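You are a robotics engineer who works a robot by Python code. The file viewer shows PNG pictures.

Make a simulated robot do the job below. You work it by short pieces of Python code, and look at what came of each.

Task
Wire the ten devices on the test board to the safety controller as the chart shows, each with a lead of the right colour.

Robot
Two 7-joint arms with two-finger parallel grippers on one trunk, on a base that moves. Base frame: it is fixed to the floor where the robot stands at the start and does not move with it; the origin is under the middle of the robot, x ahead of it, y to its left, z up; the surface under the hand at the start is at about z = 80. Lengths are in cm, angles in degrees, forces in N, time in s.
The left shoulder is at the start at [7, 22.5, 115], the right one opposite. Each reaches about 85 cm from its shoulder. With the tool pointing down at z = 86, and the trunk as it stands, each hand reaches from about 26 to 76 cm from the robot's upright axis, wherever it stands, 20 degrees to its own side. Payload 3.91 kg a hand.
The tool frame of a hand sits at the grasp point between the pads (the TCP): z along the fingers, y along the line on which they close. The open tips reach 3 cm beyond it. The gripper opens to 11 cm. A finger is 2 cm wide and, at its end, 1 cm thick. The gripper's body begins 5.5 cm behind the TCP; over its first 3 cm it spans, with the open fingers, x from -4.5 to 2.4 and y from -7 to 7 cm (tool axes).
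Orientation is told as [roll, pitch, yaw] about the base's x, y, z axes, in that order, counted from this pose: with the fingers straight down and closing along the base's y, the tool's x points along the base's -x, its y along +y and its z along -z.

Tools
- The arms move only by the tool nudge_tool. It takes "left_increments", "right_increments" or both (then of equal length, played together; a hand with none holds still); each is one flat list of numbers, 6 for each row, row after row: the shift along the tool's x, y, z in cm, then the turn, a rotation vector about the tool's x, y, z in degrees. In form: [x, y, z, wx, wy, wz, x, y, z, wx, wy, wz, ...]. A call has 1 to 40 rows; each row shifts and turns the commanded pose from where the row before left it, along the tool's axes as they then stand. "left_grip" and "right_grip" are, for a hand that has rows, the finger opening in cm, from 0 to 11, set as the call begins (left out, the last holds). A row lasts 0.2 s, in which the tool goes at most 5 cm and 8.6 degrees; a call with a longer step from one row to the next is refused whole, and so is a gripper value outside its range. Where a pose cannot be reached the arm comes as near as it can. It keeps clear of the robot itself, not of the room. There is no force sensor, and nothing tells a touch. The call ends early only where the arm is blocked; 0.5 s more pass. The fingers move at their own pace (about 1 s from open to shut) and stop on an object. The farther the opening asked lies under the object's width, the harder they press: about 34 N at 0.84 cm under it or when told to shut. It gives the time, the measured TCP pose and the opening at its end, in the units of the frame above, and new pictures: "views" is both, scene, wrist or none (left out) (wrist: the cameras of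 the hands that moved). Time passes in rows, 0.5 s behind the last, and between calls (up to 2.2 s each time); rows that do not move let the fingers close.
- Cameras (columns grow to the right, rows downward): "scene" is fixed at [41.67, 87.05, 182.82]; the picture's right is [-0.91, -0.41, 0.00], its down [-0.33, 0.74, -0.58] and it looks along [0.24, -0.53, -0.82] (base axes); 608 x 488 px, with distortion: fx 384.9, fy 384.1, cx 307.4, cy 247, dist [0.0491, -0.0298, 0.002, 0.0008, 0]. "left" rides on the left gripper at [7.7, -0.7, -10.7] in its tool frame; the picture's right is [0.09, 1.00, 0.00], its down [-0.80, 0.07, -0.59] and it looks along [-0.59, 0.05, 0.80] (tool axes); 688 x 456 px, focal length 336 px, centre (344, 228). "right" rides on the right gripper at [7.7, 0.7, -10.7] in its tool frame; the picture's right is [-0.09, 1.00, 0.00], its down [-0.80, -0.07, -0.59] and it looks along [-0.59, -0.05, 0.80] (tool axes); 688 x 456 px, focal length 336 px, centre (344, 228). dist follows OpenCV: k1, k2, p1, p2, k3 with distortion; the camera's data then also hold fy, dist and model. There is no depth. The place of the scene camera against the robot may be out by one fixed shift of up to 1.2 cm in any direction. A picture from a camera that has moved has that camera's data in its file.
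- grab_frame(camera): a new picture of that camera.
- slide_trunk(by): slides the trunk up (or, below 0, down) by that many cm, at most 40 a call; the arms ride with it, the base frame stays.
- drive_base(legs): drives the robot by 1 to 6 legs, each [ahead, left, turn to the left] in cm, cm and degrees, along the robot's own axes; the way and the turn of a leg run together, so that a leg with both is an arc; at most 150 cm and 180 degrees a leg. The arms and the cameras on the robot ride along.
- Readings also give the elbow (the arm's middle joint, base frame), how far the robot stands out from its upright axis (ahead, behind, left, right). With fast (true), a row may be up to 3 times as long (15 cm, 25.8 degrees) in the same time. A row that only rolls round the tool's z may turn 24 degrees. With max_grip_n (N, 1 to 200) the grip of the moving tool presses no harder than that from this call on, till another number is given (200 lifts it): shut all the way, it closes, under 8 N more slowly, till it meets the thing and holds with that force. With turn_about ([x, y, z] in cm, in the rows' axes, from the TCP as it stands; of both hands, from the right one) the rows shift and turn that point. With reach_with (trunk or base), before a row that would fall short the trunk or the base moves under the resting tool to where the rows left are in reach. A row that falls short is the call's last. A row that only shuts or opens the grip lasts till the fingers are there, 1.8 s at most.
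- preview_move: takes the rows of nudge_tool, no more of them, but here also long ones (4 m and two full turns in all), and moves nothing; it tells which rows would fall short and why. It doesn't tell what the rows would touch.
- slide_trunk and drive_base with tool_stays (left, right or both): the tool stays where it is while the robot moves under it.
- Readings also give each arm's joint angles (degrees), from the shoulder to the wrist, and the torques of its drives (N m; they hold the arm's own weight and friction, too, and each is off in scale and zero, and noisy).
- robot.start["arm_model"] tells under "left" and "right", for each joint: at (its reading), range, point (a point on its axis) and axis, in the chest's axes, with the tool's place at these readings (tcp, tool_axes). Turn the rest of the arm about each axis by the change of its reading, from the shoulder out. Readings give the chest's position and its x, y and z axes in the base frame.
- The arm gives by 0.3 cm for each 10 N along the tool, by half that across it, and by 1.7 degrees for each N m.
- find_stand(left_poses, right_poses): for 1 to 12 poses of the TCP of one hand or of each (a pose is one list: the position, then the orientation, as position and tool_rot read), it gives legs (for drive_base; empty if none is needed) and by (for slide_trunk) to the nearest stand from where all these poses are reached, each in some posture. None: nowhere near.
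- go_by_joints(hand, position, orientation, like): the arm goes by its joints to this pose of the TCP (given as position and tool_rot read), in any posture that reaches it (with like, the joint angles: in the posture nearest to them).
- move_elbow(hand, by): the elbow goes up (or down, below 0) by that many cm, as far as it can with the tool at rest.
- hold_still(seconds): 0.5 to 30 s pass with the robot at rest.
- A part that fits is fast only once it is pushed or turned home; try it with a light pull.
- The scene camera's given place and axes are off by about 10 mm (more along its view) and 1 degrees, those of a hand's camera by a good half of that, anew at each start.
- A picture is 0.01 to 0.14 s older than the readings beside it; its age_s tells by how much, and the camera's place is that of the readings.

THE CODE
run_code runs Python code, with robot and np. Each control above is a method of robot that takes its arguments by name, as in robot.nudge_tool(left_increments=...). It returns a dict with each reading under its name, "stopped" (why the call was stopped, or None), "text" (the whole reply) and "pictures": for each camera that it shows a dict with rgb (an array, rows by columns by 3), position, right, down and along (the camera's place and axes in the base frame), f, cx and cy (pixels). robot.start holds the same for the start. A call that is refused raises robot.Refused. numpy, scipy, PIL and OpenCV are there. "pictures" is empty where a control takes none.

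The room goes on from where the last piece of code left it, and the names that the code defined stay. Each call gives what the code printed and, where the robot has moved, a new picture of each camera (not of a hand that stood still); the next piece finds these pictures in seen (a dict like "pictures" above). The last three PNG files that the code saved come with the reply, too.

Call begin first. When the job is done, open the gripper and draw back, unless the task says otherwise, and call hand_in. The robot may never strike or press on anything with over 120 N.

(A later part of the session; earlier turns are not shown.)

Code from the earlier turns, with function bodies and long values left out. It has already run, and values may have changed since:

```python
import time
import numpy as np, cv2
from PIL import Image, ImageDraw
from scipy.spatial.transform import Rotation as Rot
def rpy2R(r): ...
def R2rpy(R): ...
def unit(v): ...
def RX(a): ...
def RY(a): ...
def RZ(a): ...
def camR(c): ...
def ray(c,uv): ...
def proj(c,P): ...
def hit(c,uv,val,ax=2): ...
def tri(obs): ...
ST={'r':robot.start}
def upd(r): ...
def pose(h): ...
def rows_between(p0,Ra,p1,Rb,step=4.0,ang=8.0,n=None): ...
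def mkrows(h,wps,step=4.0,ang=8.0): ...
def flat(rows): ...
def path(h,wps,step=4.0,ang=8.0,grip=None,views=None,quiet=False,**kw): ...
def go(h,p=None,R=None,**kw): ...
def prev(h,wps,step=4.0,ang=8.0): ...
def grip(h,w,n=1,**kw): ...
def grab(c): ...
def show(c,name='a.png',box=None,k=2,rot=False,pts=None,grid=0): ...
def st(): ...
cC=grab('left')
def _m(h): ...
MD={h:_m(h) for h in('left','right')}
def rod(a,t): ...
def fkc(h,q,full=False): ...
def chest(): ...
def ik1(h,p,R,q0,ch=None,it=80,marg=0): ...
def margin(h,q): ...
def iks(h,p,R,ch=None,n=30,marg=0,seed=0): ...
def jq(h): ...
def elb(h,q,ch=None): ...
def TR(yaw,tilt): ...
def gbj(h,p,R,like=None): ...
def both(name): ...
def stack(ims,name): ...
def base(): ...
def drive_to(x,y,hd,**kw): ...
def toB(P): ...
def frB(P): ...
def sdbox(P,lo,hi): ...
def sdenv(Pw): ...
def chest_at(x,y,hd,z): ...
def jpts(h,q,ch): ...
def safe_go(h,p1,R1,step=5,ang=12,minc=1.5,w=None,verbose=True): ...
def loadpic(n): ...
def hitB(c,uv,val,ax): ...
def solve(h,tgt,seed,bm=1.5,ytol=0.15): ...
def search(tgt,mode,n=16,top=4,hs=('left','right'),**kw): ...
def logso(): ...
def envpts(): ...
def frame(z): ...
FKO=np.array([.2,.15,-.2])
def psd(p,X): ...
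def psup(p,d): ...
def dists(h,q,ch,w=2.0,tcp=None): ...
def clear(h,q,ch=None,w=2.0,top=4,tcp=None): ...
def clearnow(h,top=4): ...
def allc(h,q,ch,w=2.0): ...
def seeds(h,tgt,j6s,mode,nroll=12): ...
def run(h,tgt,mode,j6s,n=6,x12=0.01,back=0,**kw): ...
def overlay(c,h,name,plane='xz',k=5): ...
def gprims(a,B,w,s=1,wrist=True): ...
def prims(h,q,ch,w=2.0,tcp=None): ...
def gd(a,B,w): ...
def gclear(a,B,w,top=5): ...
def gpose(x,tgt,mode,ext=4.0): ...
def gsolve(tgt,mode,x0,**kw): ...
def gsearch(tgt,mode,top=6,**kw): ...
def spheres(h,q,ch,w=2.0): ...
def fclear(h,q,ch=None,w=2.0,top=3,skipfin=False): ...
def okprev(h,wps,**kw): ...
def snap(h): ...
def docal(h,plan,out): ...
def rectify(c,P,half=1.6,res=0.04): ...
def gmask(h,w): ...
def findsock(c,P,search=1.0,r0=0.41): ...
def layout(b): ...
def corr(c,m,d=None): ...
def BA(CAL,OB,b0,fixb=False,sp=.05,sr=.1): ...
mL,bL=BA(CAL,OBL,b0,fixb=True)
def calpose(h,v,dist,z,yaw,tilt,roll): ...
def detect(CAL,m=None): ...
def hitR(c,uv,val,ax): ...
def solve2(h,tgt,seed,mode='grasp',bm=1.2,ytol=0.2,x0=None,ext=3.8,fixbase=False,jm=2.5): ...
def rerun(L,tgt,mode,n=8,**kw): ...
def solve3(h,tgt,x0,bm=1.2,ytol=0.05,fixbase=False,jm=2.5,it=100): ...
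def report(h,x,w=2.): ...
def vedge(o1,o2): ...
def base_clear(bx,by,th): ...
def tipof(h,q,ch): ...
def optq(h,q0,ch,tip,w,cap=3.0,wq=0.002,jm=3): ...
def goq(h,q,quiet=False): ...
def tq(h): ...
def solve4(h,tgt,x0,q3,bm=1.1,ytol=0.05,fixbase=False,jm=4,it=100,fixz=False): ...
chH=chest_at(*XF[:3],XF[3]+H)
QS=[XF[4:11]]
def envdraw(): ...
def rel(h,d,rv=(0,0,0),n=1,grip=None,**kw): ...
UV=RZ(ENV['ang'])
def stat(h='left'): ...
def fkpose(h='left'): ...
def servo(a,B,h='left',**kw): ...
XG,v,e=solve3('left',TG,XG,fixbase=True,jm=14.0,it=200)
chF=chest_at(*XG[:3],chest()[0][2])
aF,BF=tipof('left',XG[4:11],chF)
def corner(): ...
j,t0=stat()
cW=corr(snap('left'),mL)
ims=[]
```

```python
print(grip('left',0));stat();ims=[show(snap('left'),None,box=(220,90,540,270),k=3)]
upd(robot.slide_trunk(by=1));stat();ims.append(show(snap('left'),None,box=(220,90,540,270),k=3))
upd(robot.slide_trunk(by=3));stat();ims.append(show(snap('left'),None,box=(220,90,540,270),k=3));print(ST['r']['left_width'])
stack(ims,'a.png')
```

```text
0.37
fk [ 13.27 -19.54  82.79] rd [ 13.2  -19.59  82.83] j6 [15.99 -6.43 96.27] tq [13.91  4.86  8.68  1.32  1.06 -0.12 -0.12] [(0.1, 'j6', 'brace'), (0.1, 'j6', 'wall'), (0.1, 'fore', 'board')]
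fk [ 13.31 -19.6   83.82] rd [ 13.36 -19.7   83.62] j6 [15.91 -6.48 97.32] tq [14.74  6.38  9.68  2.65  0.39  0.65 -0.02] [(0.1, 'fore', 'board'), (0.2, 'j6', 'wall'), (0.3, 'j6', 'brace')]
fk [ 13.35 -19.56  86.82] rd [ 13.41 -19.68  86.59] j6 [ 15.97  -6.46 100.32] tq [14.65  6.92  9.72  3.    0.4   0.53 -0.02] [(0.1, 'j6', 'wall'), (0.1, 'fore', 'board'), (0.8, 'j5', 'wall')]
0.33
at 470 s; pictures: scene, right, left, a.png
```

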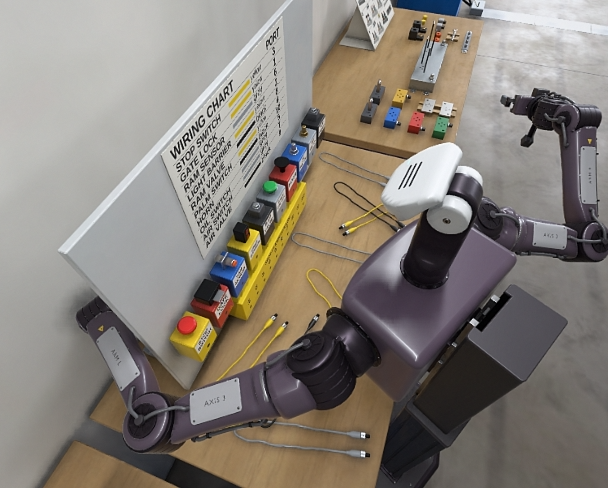

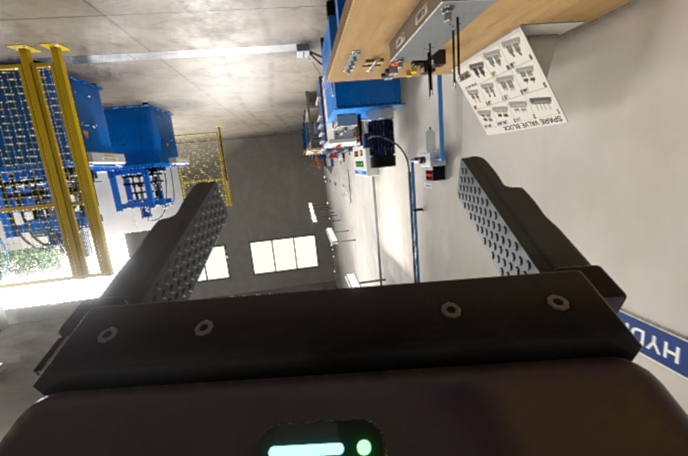

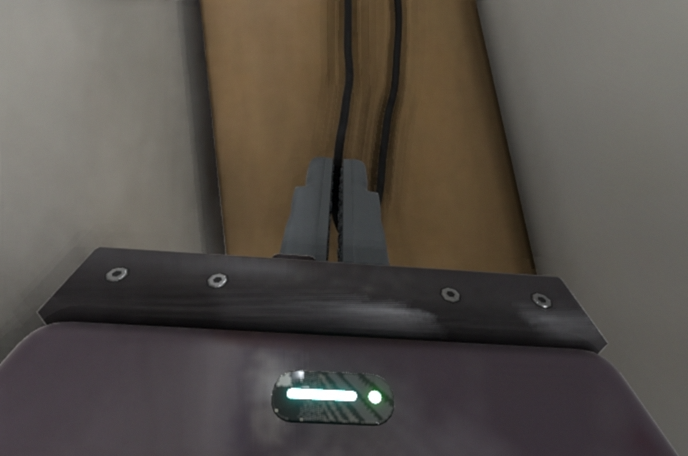

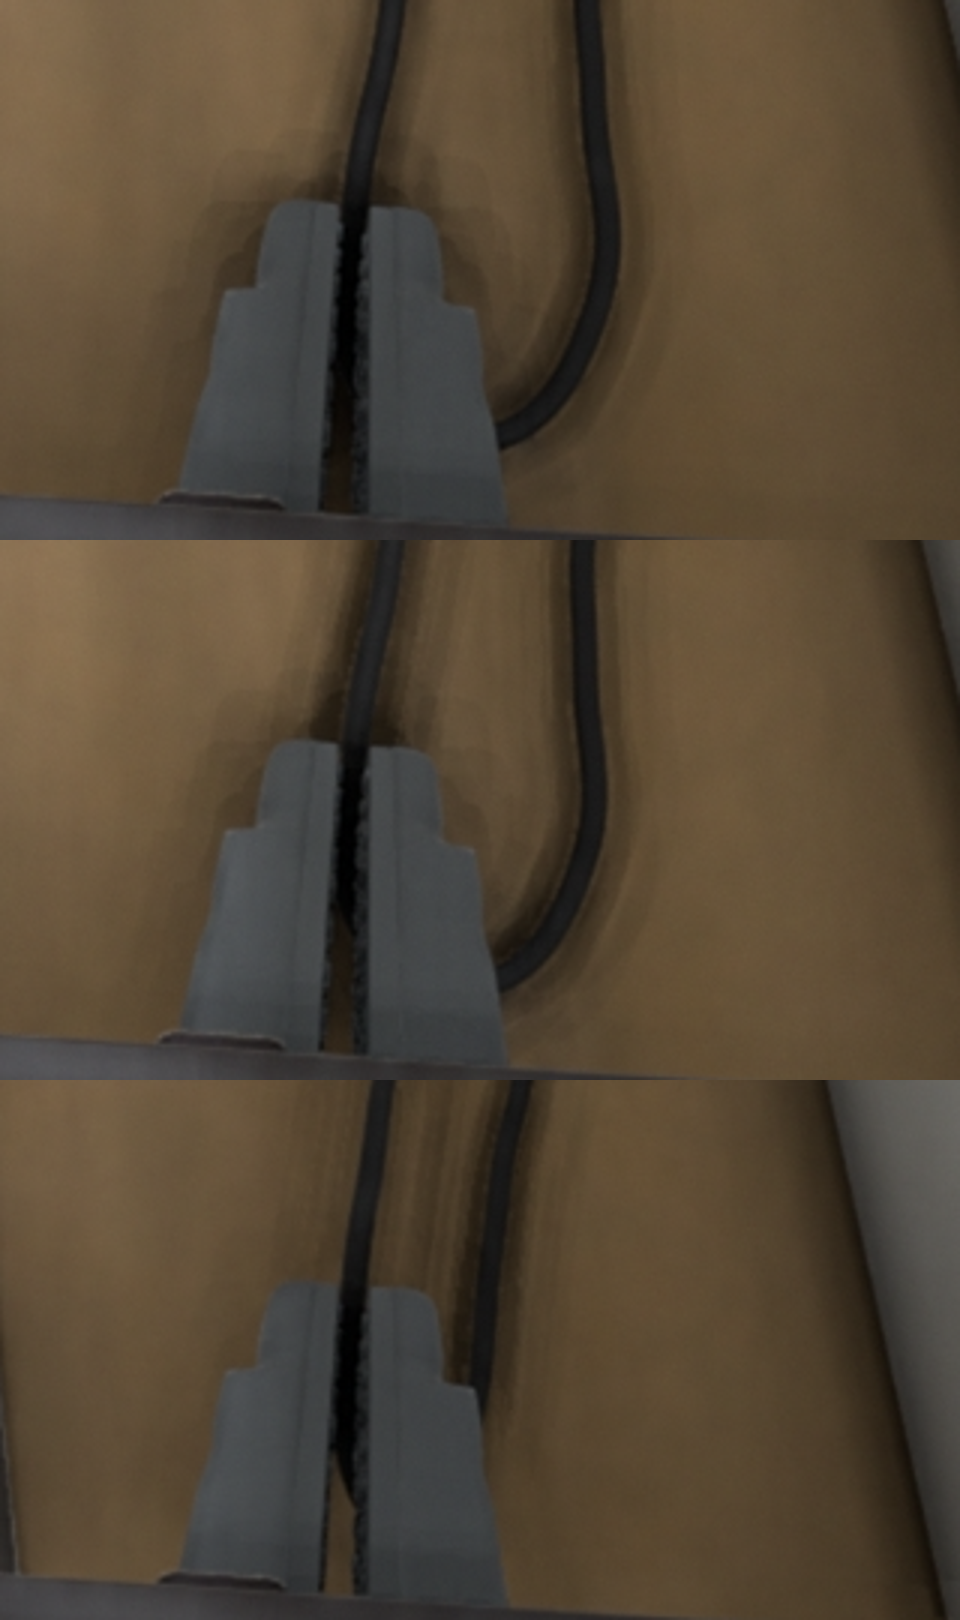

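```python
rel('left',UV@[-.4,.7,0]);stat()
for dz in(6,9,9):
    upd(robot.slide_trunk(by=dz));stat();print(ST['r']['left_width'])
    if ST['r']['left_width']<.15: break
print(ST['r']['trunk travel left (down, up)'])
```

```text
fk [ 12.97 -18.8   86.86] rd [ 12.97 -18.88  86.63] j6 [ 15.55  -5.67 100.35] tq [14.8   5.91  9.42  2.63  0.31  0.56 -0.04] [(0.5, 'j6', 'brace'), (0.6, 'fore', 'board'), (0.6, 'j6', 'wall')]
fk [ 12.93 -18.8   92.67] rd [ 12.94 -18.93  92.61] j6 [ 15.55  -5.69 106.18] tq [14.48  7.03  9.9   2.87  0.4   0.54  0.03] [(0.5, 'fore', 'board'), (0.6, 'j6', 'wall'), (1.2, 'j5', 'wall')]
0.33
fk [ 13.   -18.79 101.73] rd [ 13.01 -18.94 101.52] j6 [ 15.6   -5.68 115.23] tq [14.77  6.96 10.15  2.88  0.39  0.54  0.01] [(0.5, 'j6', 'wall'), (0.5, 'fore', 'board'), (1.2, 'body', 'wall')]
0.33
fk [ 12.93 -18.88 110.67] rd [ 12.98 -19.   110.54] j6 [ 15.55  -5.75 124.15] tq [14.6   7.36 10.06  2.86  0.36  0.64  0.  ] [(0.5, 'fore', 'board'), (0.6, 'j6', 'wall'), (1.3, 'body', 'wall')]
0.33
[-91.9, 2.1]
at 475 s; pictures: scene, right, left
```

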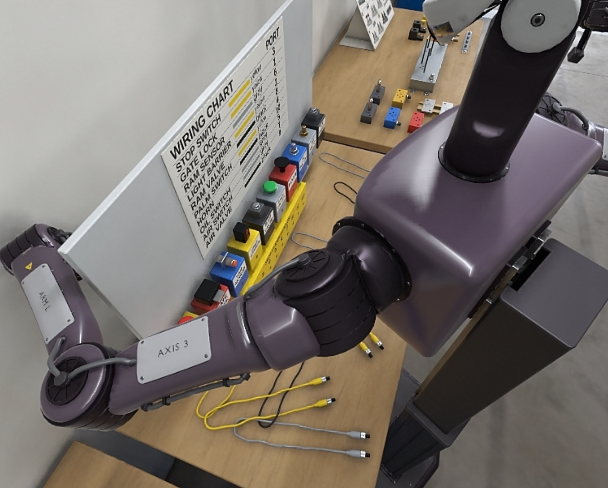

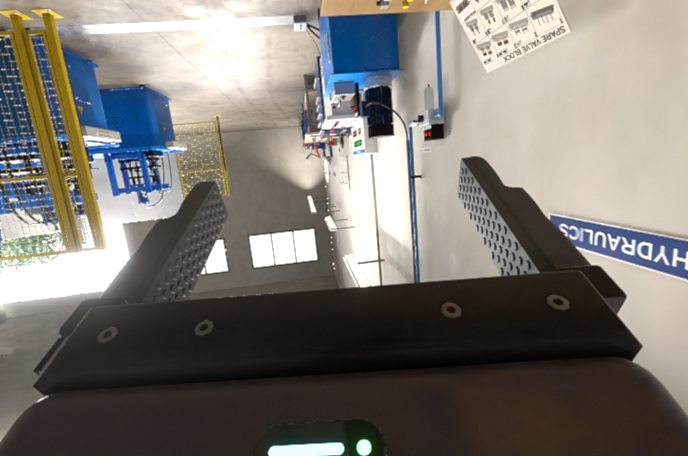

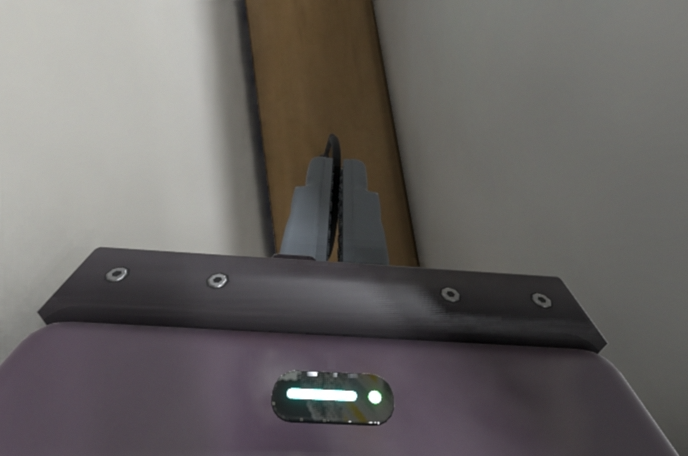

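```python
def safe_go(h,p1,R1,step=3,ang=6,minc=1.0,verbose=False,rs=1.5):
    p0,Ra=pose(h);p1=np.array(p1,float);R1=Ra if R1 is None else R1;rv=Rot.from_matrix(Ra.T@R1).as_rotvec()
    n=max(1,int(np.ceil(max(np.linalg.norm(p1-p0)/step,np.degrees(np.linalg.norm(rv))/ang))))
    for i in range(1,n+1):
        p=p0+(p1-p0)*i/n;R=Ra@Rot.from_rotvec(rv*i/n).as_matrix();ww=ST['r'][h+'_width']
        q,e=ik1(h,p-chest()[1]@FKO,R,jq(h));cl=clear(h,q,w=ww)
        if cl[0][0]<minc or e>.3: print('would be close',toB(p),cl,e); return False
        go(h,p,R,step=rs,ang=4,quiet=True)
        cl=clearnow(h,2)
        if verbose: print(toB(pose(h)[0])[0],np.round(jq(h)),cl,ST['r'][h+'_width'])
        if ST['r']['stopped'] or np.linalg.norm(pose(h)[0]-p)>.8 or cl[0][0]<minc-.3: print('halt',cl);return False
    return True
R=pose('left')[1]
ok=safe_go('left',frB([12.6,-15,111]),R,minc=.9,verbose=True)
if ok: ok=safe_go('left',frB([13,-13,126]),R,verbose=True)
if ok: ok=safe_go('left',frB([13.3,-4,127]),R,verbose=True)
if ok: ok=safe_go('left',frB([12,6,127]),R,verbose=True)
```

```text
would be close [[ 12.79 -17.   110.77]] [(0.7, 'j6', 'wall'), (1.4, 'body', 'wall'), (1.4, 'j5', 'wall'), (1.5, 'fore', 'board')] 0.000761106181391018
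at 475 s; pictures: none, as the robot has not moved
```

```python
ok=safe_go('left',frB([12.0,-15,111]),R,minc=.8,verbose=True)
if ok: ok=safe_go('left',frB([12.3,-13,126]),R,verbose=True)
if ok: ok=safe_go('left',frB([12.6,-4,127]),R,verbose=True)
if ok: ok=safe_go('left',frB([12,6,127]),R,verbose=True)
```

```text
[ 12.43 -16.97 110.82] [  53.   63.  -57.   75.  -69.   27. -158.] [(1.0, 'j6', 'wall'), (1.5, 'fore', 'board')] 0.33
[ 12.08 -15.   111.12] [  52.   66.  -56.   76.  -69.   28. -159.] [(1.4, 'j6', 'wall'), (2.1, 'body', 'wall')] 0.33
[ 12.07 -14.64 113.51] [  56.   68.  -59.   78.  -70.   30. -157.] [(1.4, 'j6', 'wall'), (2.1, 'body', 'wall')] 0.33
[ 12.29 -14.48 116.11] [  62.   70.  -63.   80.  -71.   32. -155.] [(1.2, 'j6', 'wall'), (1.9, 'body', 'wall')] 0.33
[ 12.15 -13.82 118.62] [  65.   71.  -62.   81.  -74.   32. -154.] [(1.3, 'j6', 'wall'), (2.1, 'body', 'wall')] 0.33
[ 12.26 -13.62 120.88] [  71.   72.  -67.   82.  -75.   34. -153.] [(1.2, 'j6', 'wall'), (1.9, 'body', 'wall')] 0.33
[ 12.08 -13.28 123.73] [  78.   73.  -71.   82.  -77.   36. -152.] [(1.4, 'j6', 'wall'), (2.1, 'body', 'wall')] 0.33
[ 12.35 -13.23 125.75] [  91.   73.  -83.   82.  -78.   40. -151.] [(1.0, 'j6', 'wall'), (1.8, 'body', 'wall')] 0.33
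would be close [[ 12.41 -10.92 126.06]] [(0.9, 'j6', 'wall'), (1.7, 'body', 'wall'), (2.9, 'j5', 'wall'), (3.2, 'l5', 'wall')] 0.004220035801780609
at 484 s; pictures: scene, left
```

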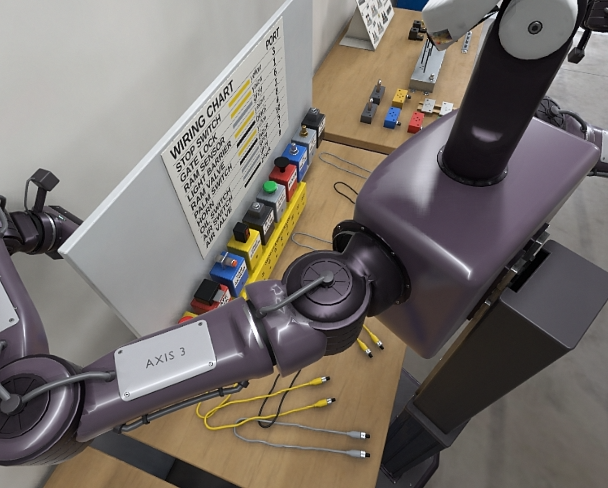

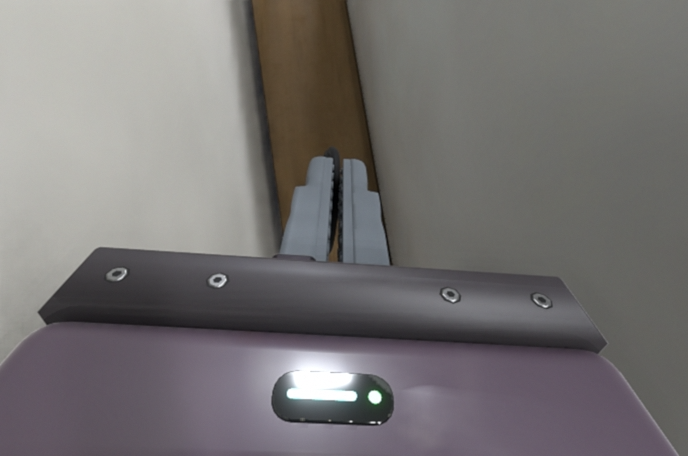

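```python
R1=RZ(10)@R
ok=safe_go('left',frB([13,-9,126]),R1,verbose=True,minc=.9)
if ok: ok=safe_go('left',frB([13.3,0,126]),R1,verbose=True)
if ok: ok=safe_go('left',frB([11,9,126]),RZ(12)@R,verbose=True)
```

```text
[ 12.78 -10.92 126.03] [  89.   78.  -81.   84.  -74.   38. -147.] [(1.8, 'j6', 'wall'), (2.1, 'body', 'wall')] 0.33
[ 12.91  -9.12 125.97] [  88.   82.  -80.   87.  -72.   37. -143.] [(2.8, 'body', 'wall'), (2.8, 'j6', 'wall')] 0.32
[ 12.93  -6.88 125.98] [  88.   83.  -80.   85.  -75.   38. -147.] [(2.8, 'body', 'wall'), (2.8, 'j6', 'wall')] 0.32
[ 13.2   -4.44 126.06] [  88.   83.  -80.   81.  -78.   39. -152.] [(2.5, 'body', 'wall'), (2.7, 'j6', 'wall')] 0.32
[ 13.16  -2.39 126.06] [  89.   84.  -80.   78.  -82.   40. -157.] [(2.5, 'body', 'wall'), (2.8, 'j6', 'wall')] 0.32
[ 13.29   0.1  125.82] [  90.   84.  -81.   74.  -85.   40. -161.] [(2.5, 'body', 'wall'), (3.0, 'j6', 'wall')] 0.32
[ 12.82   2.37 125.87] [ 108.   86. -101.   73.  -85.   43. -165.] [(3.0, 'body', 'wall'), (3.6, 'j6', 'wall')] 0.32
[ 12.26   4.43 126.  ] [ 142.   86. -138.   72.  -85.   45. -167.] [(3.6, 'body', 'wall'), (4.4, 'j6', 'wall')] 0.32
would be close [[ 11.57   6.78 125.95]] [(3.3, 'body', 'wall'), (4.3, 'j6', 'wall'), (5.6, 'fl', 'wall'), (5.7, 'j5', 'wall')] 1.386489876721972
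at 496 s; pictures: scene, left
```

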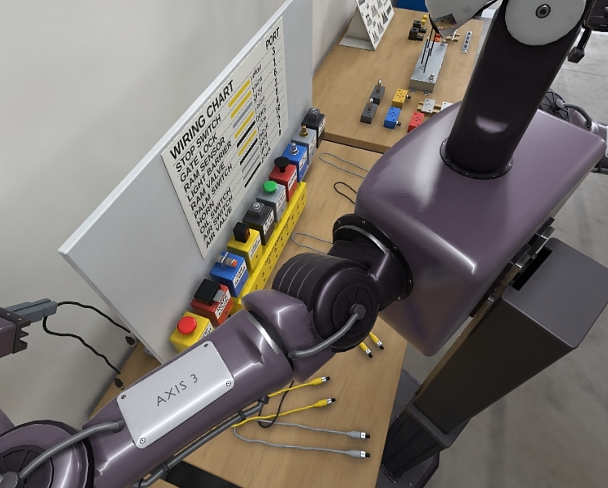

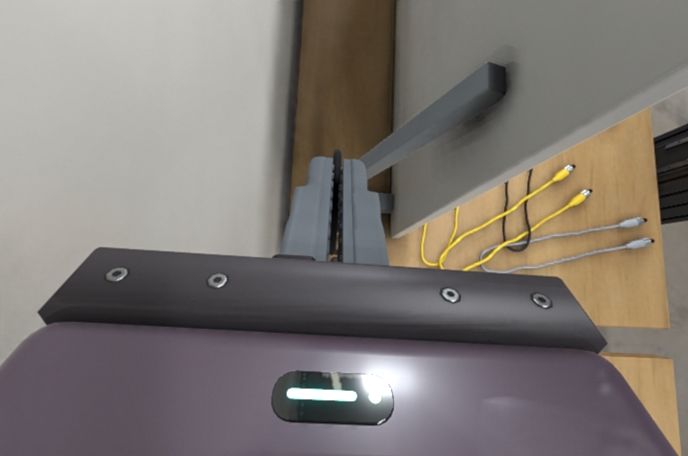

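```python
ok=True
for k,dz in((6,7),(7,6),(8,6),(9,6)):
    a,B=tipof('left',QS[k],chH)
    ok=safe_go('left',a+UV@[0,1.5,dz],B,verbose=True,minc=2,step=3)
    if not ok: break
```

```text
would be close [[ 10.52   5.96 124.5 ]] [(4.1, 'body', 'wall'), (4.7, 'j6', 'wall'), (6.1, 'j5', 'wall'), (6.2, 'fl', 'wall')] 1.5090434861557753
at 496 s; pictures: none, as the robot has not moved
```

```python
p,R=pose('left');print(toB(p),R[:,2],R[:,0])
a,B=tipof('left',QS[6],chH);print(toB(a),B[:,2],B[:,0])
for tp,tR in [(frB([11,4.5,120]),R),(frB([11,4.5,120]),Rot.from_rotvec(np.radians([8,0,0])).as_matrix()@R),(frB([10,5,120]),B),(frB([10,5,120]),R@RZ(10))]:
    q,e=ik1('left',tp,tR,jq('left'));print(np.round(q),round(e,2),clear('left',q,top=2),okprev('left',[(tp,tR)],step=1.5,ang=4)[1][:150])
```

```text
[[ 12.26   4.43 126.  ]] [ 0.03 -0.7  -0.71] [ 0.02 -0.71  0.7 ]
[[  7.04   7.53 114.5 ]] [ 0.01 -0.51 -0.86] [ 0.1  -0.85  0.51]
[ 138.   90. -142.   75.  -75.   45. -166.] 0.0 [(4.6, 'body', 'wall'), (5.3, 'j6', 'wall')] every row is in reach
[ 140.   90. -141.   78.  -78.   36. -164.] 0.01 [(4.7, 'body', 'wall'), (5.3, 'j6', 'wall')] every row is in reach
[ 142.   90. -140.   81.  -83.   29. -159.] 0.0 [(5.4, 'body', 'wall'), (6.0, 'j6', 'wall')] left hand would fall short: row 2 (row 2: joint 3, 5 at its end (1 is at the shoulder); short by 1.3 cm and 3.0 degrees; another posture of the arm re
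[  32.   95.  -42.   79.  -68.   49. -172.] 0.02 [(5.3, 'body', 'wall'), (6.2, 'j6', 'wall')] left hand would fall short: row 3 (row 3: joint 5, 7 at its end (1 is at the shoulder); short by 0.4 cm and 1.0 degrees; another posture of the arm re
at 499 s; pictures: scene
```

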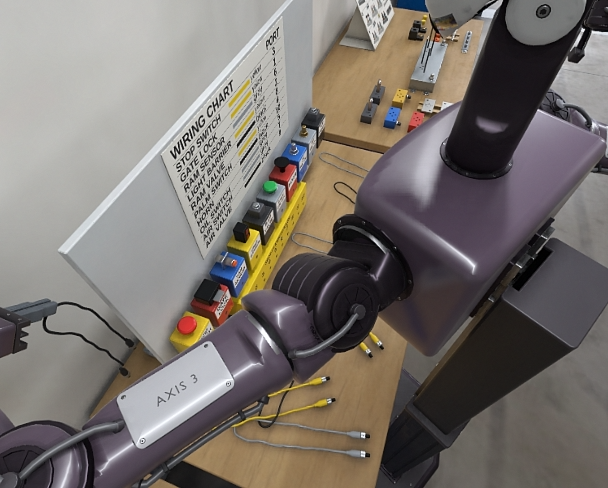

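```python
ok=safe_go('left',frB([11,4.5,120]),R,minc=2)
R2=Rot.from_rotvec(np.radians([6,0,0])).as_matrix()@R
if ok: ok=safe_go('left',frB([8,10,119]),R2,minc=2,verbose=True)
print(ok,toB(pose('left')[0]),clearnow('left'))
if toB(pose('left')[0])[0][1]>7.5:
    drive_to(20,47,-22.7); print(clearnow('left'))
    drive_to(-2,45,-22.7); print(clearnow('left'),ST['r']['left_width'],pose('left')[0])
```

```text
[ 10.     6.26 119.81] [ 136.   93. -137.   75.  -81.   40. -170.] [(5.9, 'body', 'wall'), (6.9, 'j6', 'wall')] 0.32
[  8.99   8.17 119.12] [ 129.   95. -130.   74.  -82.   38. -174.] [(6.9, 'body', 'wall'), (8.0, 'j6', 'wall')] 0.32
[  7.96  10.06 119.01] [  89.   96.  -95.   76.  -78.   40. -174.] [(8.0, 'body', 'wall'), (9.1, 'j6', 'wall')] 0.32
True [[  7.96  10.06 119.01]] [(8.0, 'body', 'wall'), (9.1, 'j6', 'wall'), (9.2, 'fin', 'board'), (10.1, 'fin', 'board')]
base [ 19.98  46.67 -22.4 ]
[(7.4, 'fin', 'board'), (8.2, 'fin', 'board'), (8.7, 'fin2', 'board'), (9.6, 'fin2', 'board')]
base [ -1.86  45.31 -22.8 ]
[(23.4, 'fin', 'dev'), (23.9, 'body', 'board'), (24.6, 'fin', 'dev'), (24.8, 'fin2', 'dev')] 0.32 [ 53.27  80.65 119.41]
at 513 s; pictures: scene, right, left
```

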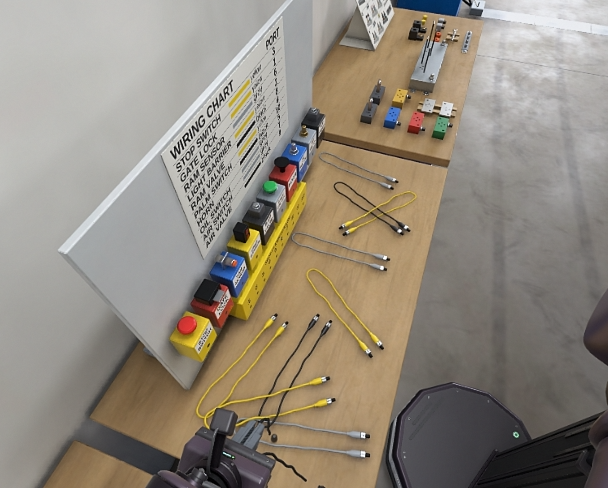

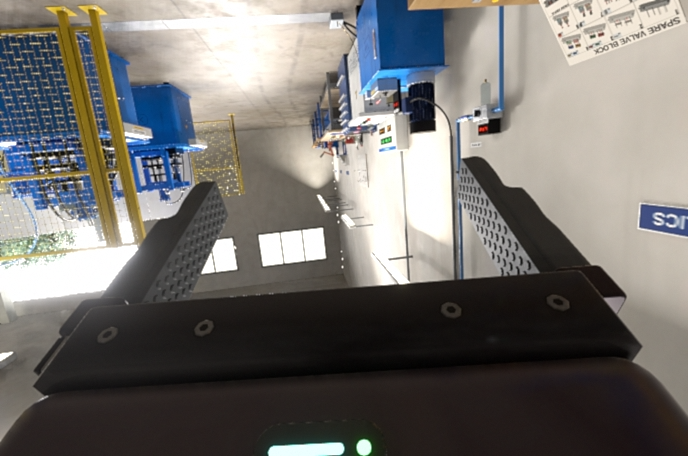

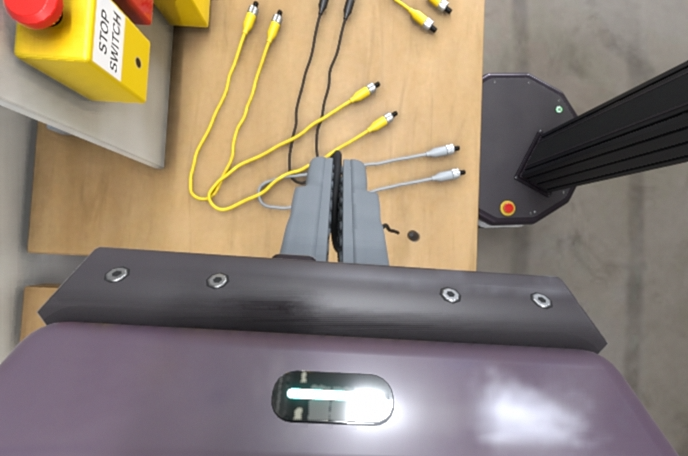

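```python
drive_to(-2,12,-22.7)
upd(robot.hold_still(seconds=8))
p,R=pose('left');print(p,jq('left'))
Rl=TR(183,-25)
print(Rl[:,2],Rl[:,0])
for wp in ([([62,27,118],RZ(45)@R),([62,27,116],Rl),([50,26.5,97],Rl),([40,26,84],Rl)],):
    print(okprev('left',wp,step=2,ang=4))
print([toB(hit(corr(cC,mL),uv,80.2))[0] for uv in[(313,100),(365,115)]])
```

```text
base [ -2.17  11.89 -22.5 ]
[ 53.36  47.28 119.26] [  77.9   96.   -85.7   76.6  -77.    41.4 -172.7]
[ 0.42  0.02 -0.91] [0.91 0.05 0.42]
(True, 'every row is in reach')
[array([-19.85, -53.79,  80.2 ]), array([-17.83, -45.91,  80.2 ])]
at 527 s; pictures: scene, right, left
```

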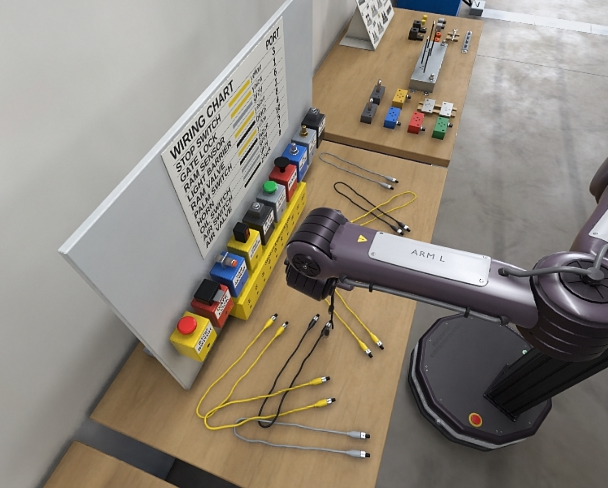

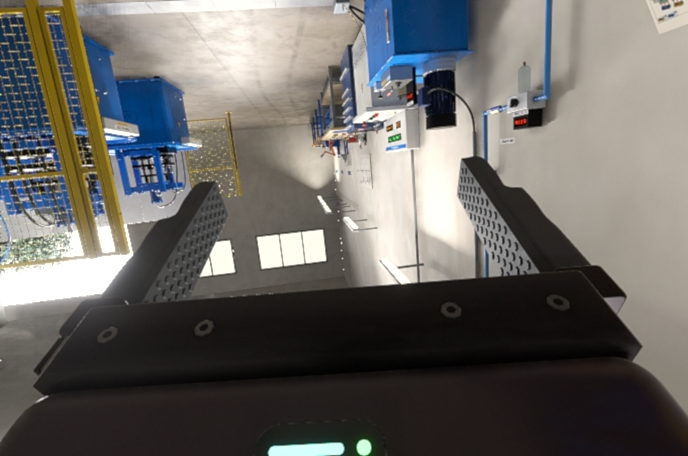

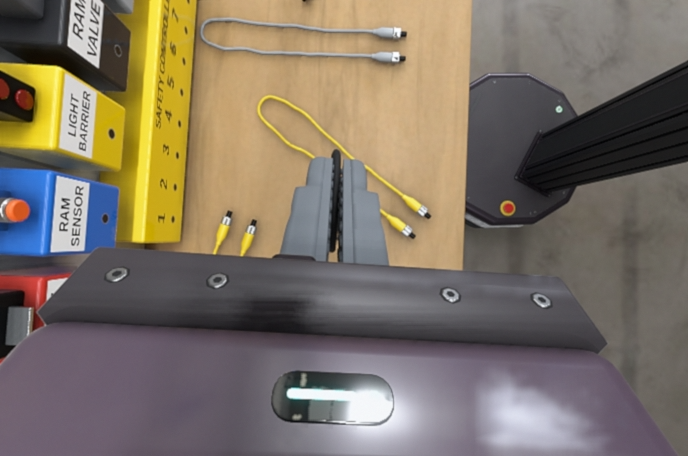

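```python
r=path('left',[([60,27,119],RZ(45)@R),([62,24.5,118],Rl)],step=1.2,ang=3)
upd(robot.hold_still(seconds=6)); print(clearnow('left'))
r=path('left',[([62,24.5,114],Rl),([59,24.5,110],Rl),([50,24.7,101],Rl),([42,25,91],Rl),([37.5,25,84],Rl)],step=1.2,ang=3)
```

```text
left at [ 61.89  24.41 118.03] [-0.1, 24.8, -177.0] err [-0.11 -0.09  0.03] 0.2 w 0.31
[(28.4, 'body', 'board'), (29.1, 'cam', 'board'), (29.6, 'fin', 'board'), (30.1, 'fin2', 'board')]
left at [37.61 24.96 83.89] [-0.1, 24.8, -177.1] err [ 0.11 -0.04 -0.11] 0.2 w 0.31
at 552 s; pictures: scene, left
```

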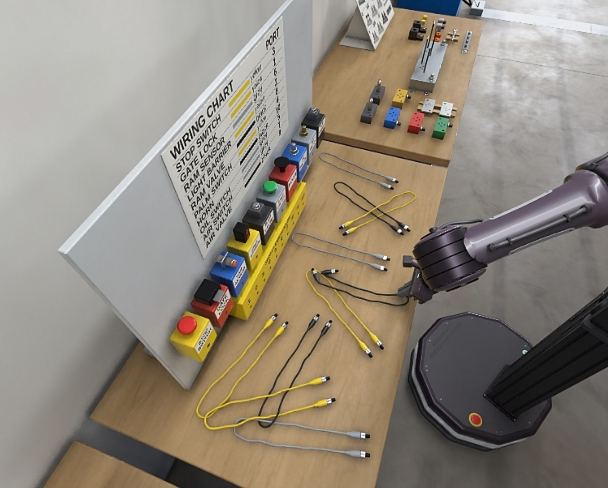

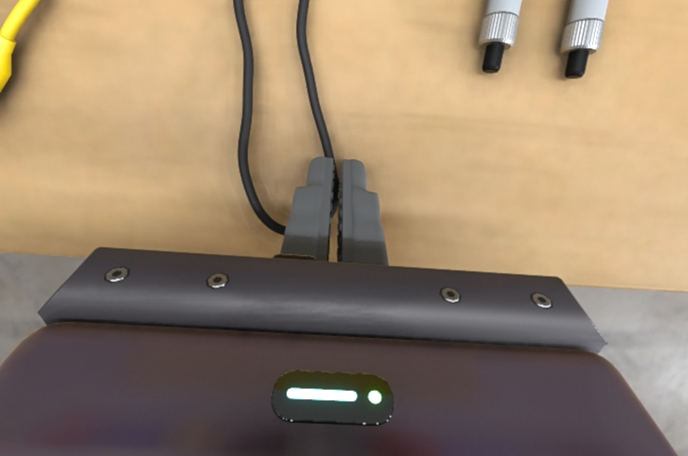

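```python
grip('left',2.0)
path('left',[([38,25,90],Rl),([42,27,100],Rl)],step=2)
grip('left',9)
c1=corr(snap('left'),mL)
path('left',[([56,28,96],Rl)],step=3)
c2=corr(snap('left'),mL)
show(c1,'a.png',box=(0,0,688,280),k=2,grid=20);show(c2,'b.png',box=(150,0,550,280),k=3.4,grid=10)
```

```text
left at [ 41.91  26.98 100.12] [0.3, 25.2, -177.0] err [-0.09 -0.02  0.12] 0.4 w 2.02
left at [56.16 28.07 96.07] [0.0, 25.1, -177.0] err [0.16 0.07 0.07] 0.1 w 8.95
at 558 s; pictures: scene, left, a.png, b.png
```

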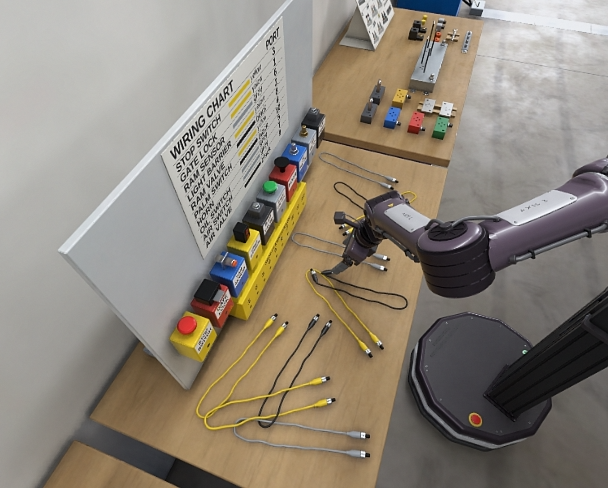

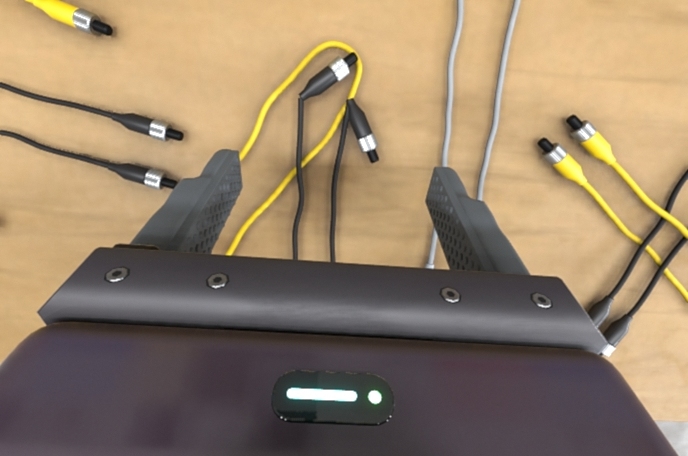

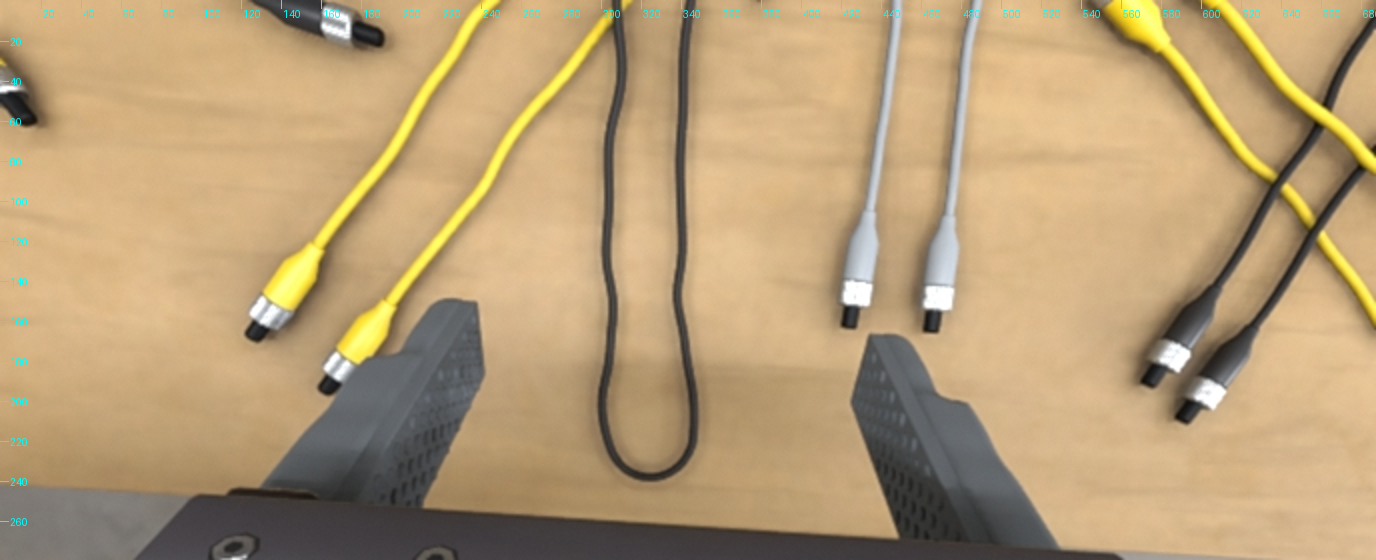

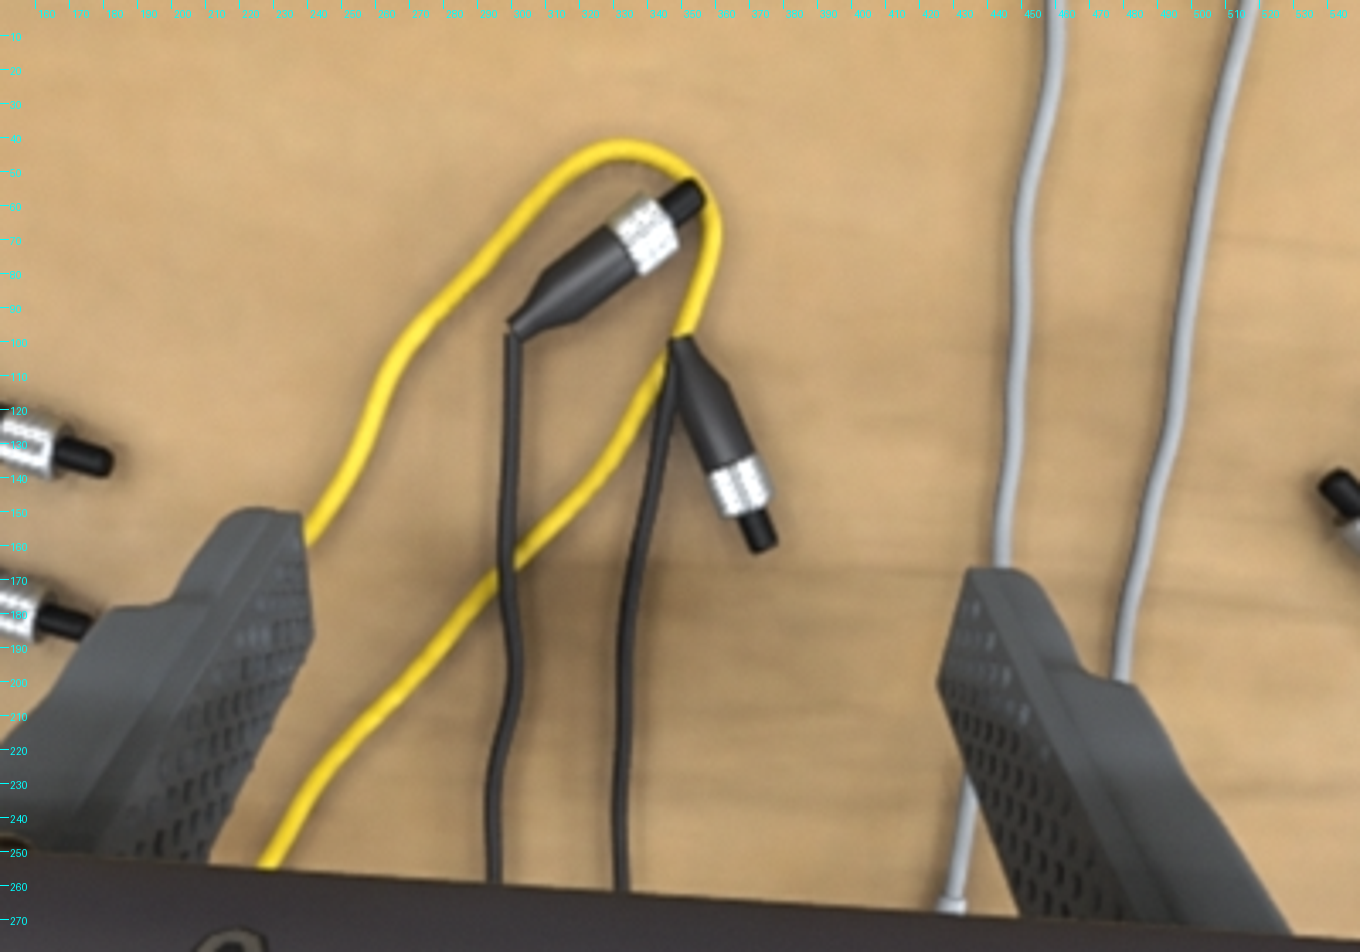

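```python
def ortho(c,ctr,half=(5,5),res=.02,z=80.78,yaw=0):
    # image up = direction yaw ; returns image and pixel->world function
    ex=RZ(yaw)[:,0];ey=RZ(yaw)[:,1];nx=int(half[0]/res);ny=int(half[1]/res)
    gi=np.arange(-nx,nx+1)*res;gj=np.arange(-ny,ny+1)*res;o=np.array([ctr[0],ctr[1],z])
    X=o-gi[:,None,None]*ex-gj[None,:,None]*ey
    uv=proj(c,X.reshape(-1,3)).reshape(len(gi),len(gj),2).astype(np.float32)
    I=cv2.remap(c['rgb'],uv[...,0],uv[...,1],cv2.INTER_CUBIC,borderValue=(255,0,255))
    if 'hand' in c:
        M=cv2.remap(gmask(c['hand'],c['w']),uv[...,0],uv[...,1],cv2.INTER_NEAREST,borderValue=1)
    else: M=np.zeros(I.shape[:2],np.uint8)
    return I,X,M
def gridim(I,res,step=1.):
    J=Image.fromarray(I);d=ImageDraw.Draw(J);cy,cx=I.shape[0]//2,I.shape[1]//2
    for i in range(-20,21):
        for j in range(-20,21):
            x,y=cx+j*step/res,cy+i*step/res;d.point([(x,y),(x+1,y),(x-1,y),(x,y+1),(x,y-1)],fill=(0,255,255) if i or j else (255,0,0))
    return J
ims=[]
for c_,a_,b_ in [(c2,(352,55),(297,97)),(c2,(375,161),(346,99)),(c1,(425,163),(434,105))]:
    A_=hit(c_,a_,80.78);B_=hit(c_,b_,80.78);d=A_-B_;yaw=np.degrees(np.arctan2(d[1],d[0]));print(A_,B_,np.linalg.norm(d),yaw)
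    I,X,M=ortho(c_,(A_+B_)/2,(4,2),.01,yaw=yaw);ims.append(gridim(I,.01,.5))
W=Image.new('RGB',(1203,801))
for i,m_ in enumerate(ims):W.paste(m_,(401*i,0))
W.save('a.png')
```

```text
[66.76 27.89 80.78] [63.03 31.89 80.78] 5.466705749856439 -46.98911504322686
[58.82 24.86 80.78] [63.41 27.94 80.78] 5.531795147202895 -146.18750443205832
[45.08 18.5  80.78] [50.49 18.59 80.78] 5.408010973467331 -179.02111989016814
at 558 s; pictures: a.png
```

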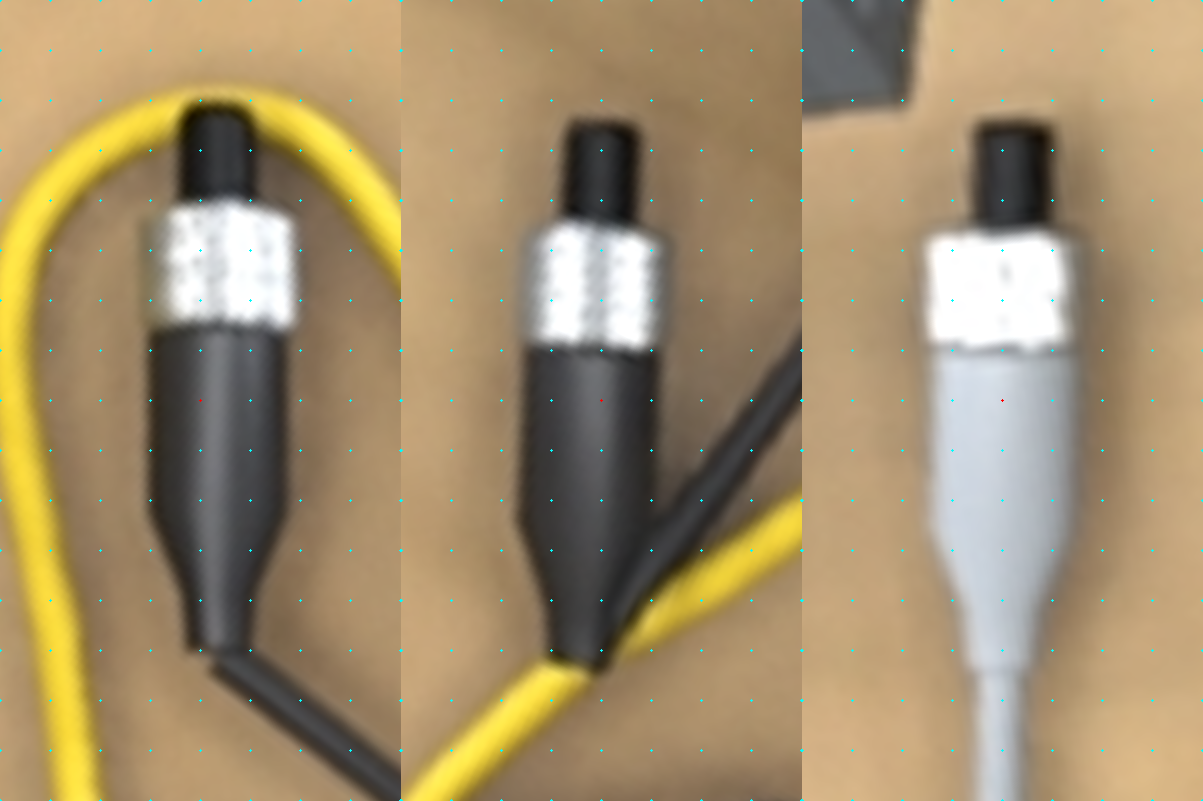

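```python
lib8 = r'''
TILT=22.
def ikn(h,p,R,q0,ch,it=12,soft=16.):
    # IK with null-space push away from joint limits (like the robot's own)
    c,C=ch;pl=C.T@(np.array(p,float)-c)-FKO;Rl=C.T@R;m=MD[h];lo,hi=m['rng'].T;q=np.array(q0,float)
    for k in range(it):
        a,B,P,A=fkc(h,q,True);e=np.r_[pl-a,20*Rot.from_matrix(Rl@B.T).as_rotvec()]
        J=np.r_[np.cross(A,a-P).T,20*A.T];Ji=J.T@np.linalg.inv(J@J.T+.5*np.eye(6))
        z=np.maximum(lo+soft-q,0)-np.maximum(q-hi+soft,0);nz=(np.eye(7)-Ji@J)@z*.5
        if np.linalg.norm(e)<.02 and np.abs(nz).max()<.1: break
        dq=np.degrees(Ji@e)+(nz if k<it-3 else 0);s=np.abs(dq).max()
        if s>15: dq*=15/s
        q=np.clip(q+dq,lo,hi)
    a,B=fkc(h,q);return q,np.linalg.norm(np.r_[pl-a,20*Rot.from_matrix(Rl@B.T).as_rotvec()])
def simpath(h,poses,q0,ch):
    q=q0;out=[]
    for p,R in poses:
        q,e=ikn(h,p,R,q,ch);out.append((q,margin(h,q) if e<.15 else -e))
    return out
'''
open('lib8.py','w').write(lib8); exec(lib8)
t=time.time();res=[]
for fam,qs in (('up',[90,40,-110,70,-60,0,125]),('down',[40,10,0,60,10,-75,0])):
  for cz in(118,128,136,143):
    for xr in(32,40,48,56):
        for yr in(12,25,38):
            ch=(np.array([0,0,cz]),np.eye(3));ms=[]
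            for z in(83.3,103):
                q,e=ikn('left',[xr,yr,z],TR(0,TILT),qs,ch,it=40)
                ys=np.arange(0,-271,-15) if fam=='up' else np.arange(0,-166,-15)
                o=simpath('left',[([xr,yr,z],TR(y,TILT)) for y in ys],q,ch);ms.append([m_ for _,m_ in o])
            ms=np.array(ms);res.append((ms[:,:-2].min(),fam,cz,xr,yr,np.round(ms.min(0))))
res.sort(key=lambda r:-r[0])
for r_ in res[:10]:print(r_)
print(time.time()-t)
```

```text
(np.float64(12.763675618220844), 'up', 143, 40, 12, array([13., 17., 15., 15., 15., 15., 15., 15., 15., 15., 14., 14., 14., 14., 14., 15., 15., 14., 14.]))
(np.float64(12.705760376965856), 'up', 143, 40, 25, array([21., 16., 16., 16., 16., 16., 15., 15., 15., 15., 15., 15., 15., 15., 14., 13., 13., 13., 13.]))
(np.float64(10.843405981798043), 'up', 136, 48, 12, array([12., 22., 20., 16., 15., 15., 15., 15., 15., 14., 13., 12., 11., 11., 11., 11., 11., 12., 13.]))
(np.float64(10.499415590421961), 'up', 136, 40, 25, array([13., 13., 15., 16., 16., 16., 16., 16., 15., 15., 14., 15., 13., 12., 11., 11., 10., 11., 11.]))
(np.float64(10.227464069039556), 'up', 143, 40, 38, array([21., 17., 16., 16., 16., 15., 15., 15., 15., 14., 14., 14., 12., 11., 10., 10., 10., 11., 13.]))
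(np.float64(9.587026425410826), 'up', 136, 48, 25, array([25., 24., 20., 17., 16., 16., 15., 15., 15., 14., 14., 13., 12., 10., 10., 10., 10., 11., 12.]))
(np.float64(8.436354497725773), 'up', 143, 32, 25, array([ 8.,  9., 10., 13., 16., 16., 16., 16., 15., 15., 15., 15., 15., 15., 14., 13., 12., 12., 11.]))
(np.float64(8.04392524952631), 'up', 143, 32, 38, array([16., 16., 16., 16., 16., 16., 16., 16., 15., 12., 10.,  9., 10.,  9.,  9.,  8.,  8.,  8., 10.]))
(np.float64(7.178048783709556), 'up', 128, 40, 25, array([ 7.,  8., 10., 13., 16., 19., 17., 15., 14., 14., 12., 11., 10.,  9.,  8.,  8.,  8.,  9.,  9.]))
(np.float64(5.9797081202824245), 'up', 128, 48, 25, array([15., 20., 23., 23., 21., 19., 16., 15., 15., 15., 12.,  9.,  7.,  6.,  6.,  6.,  7.,  8.,  9.]))
7.268110036849976
at 558 s; pictures: none, as the robot has not moved
```

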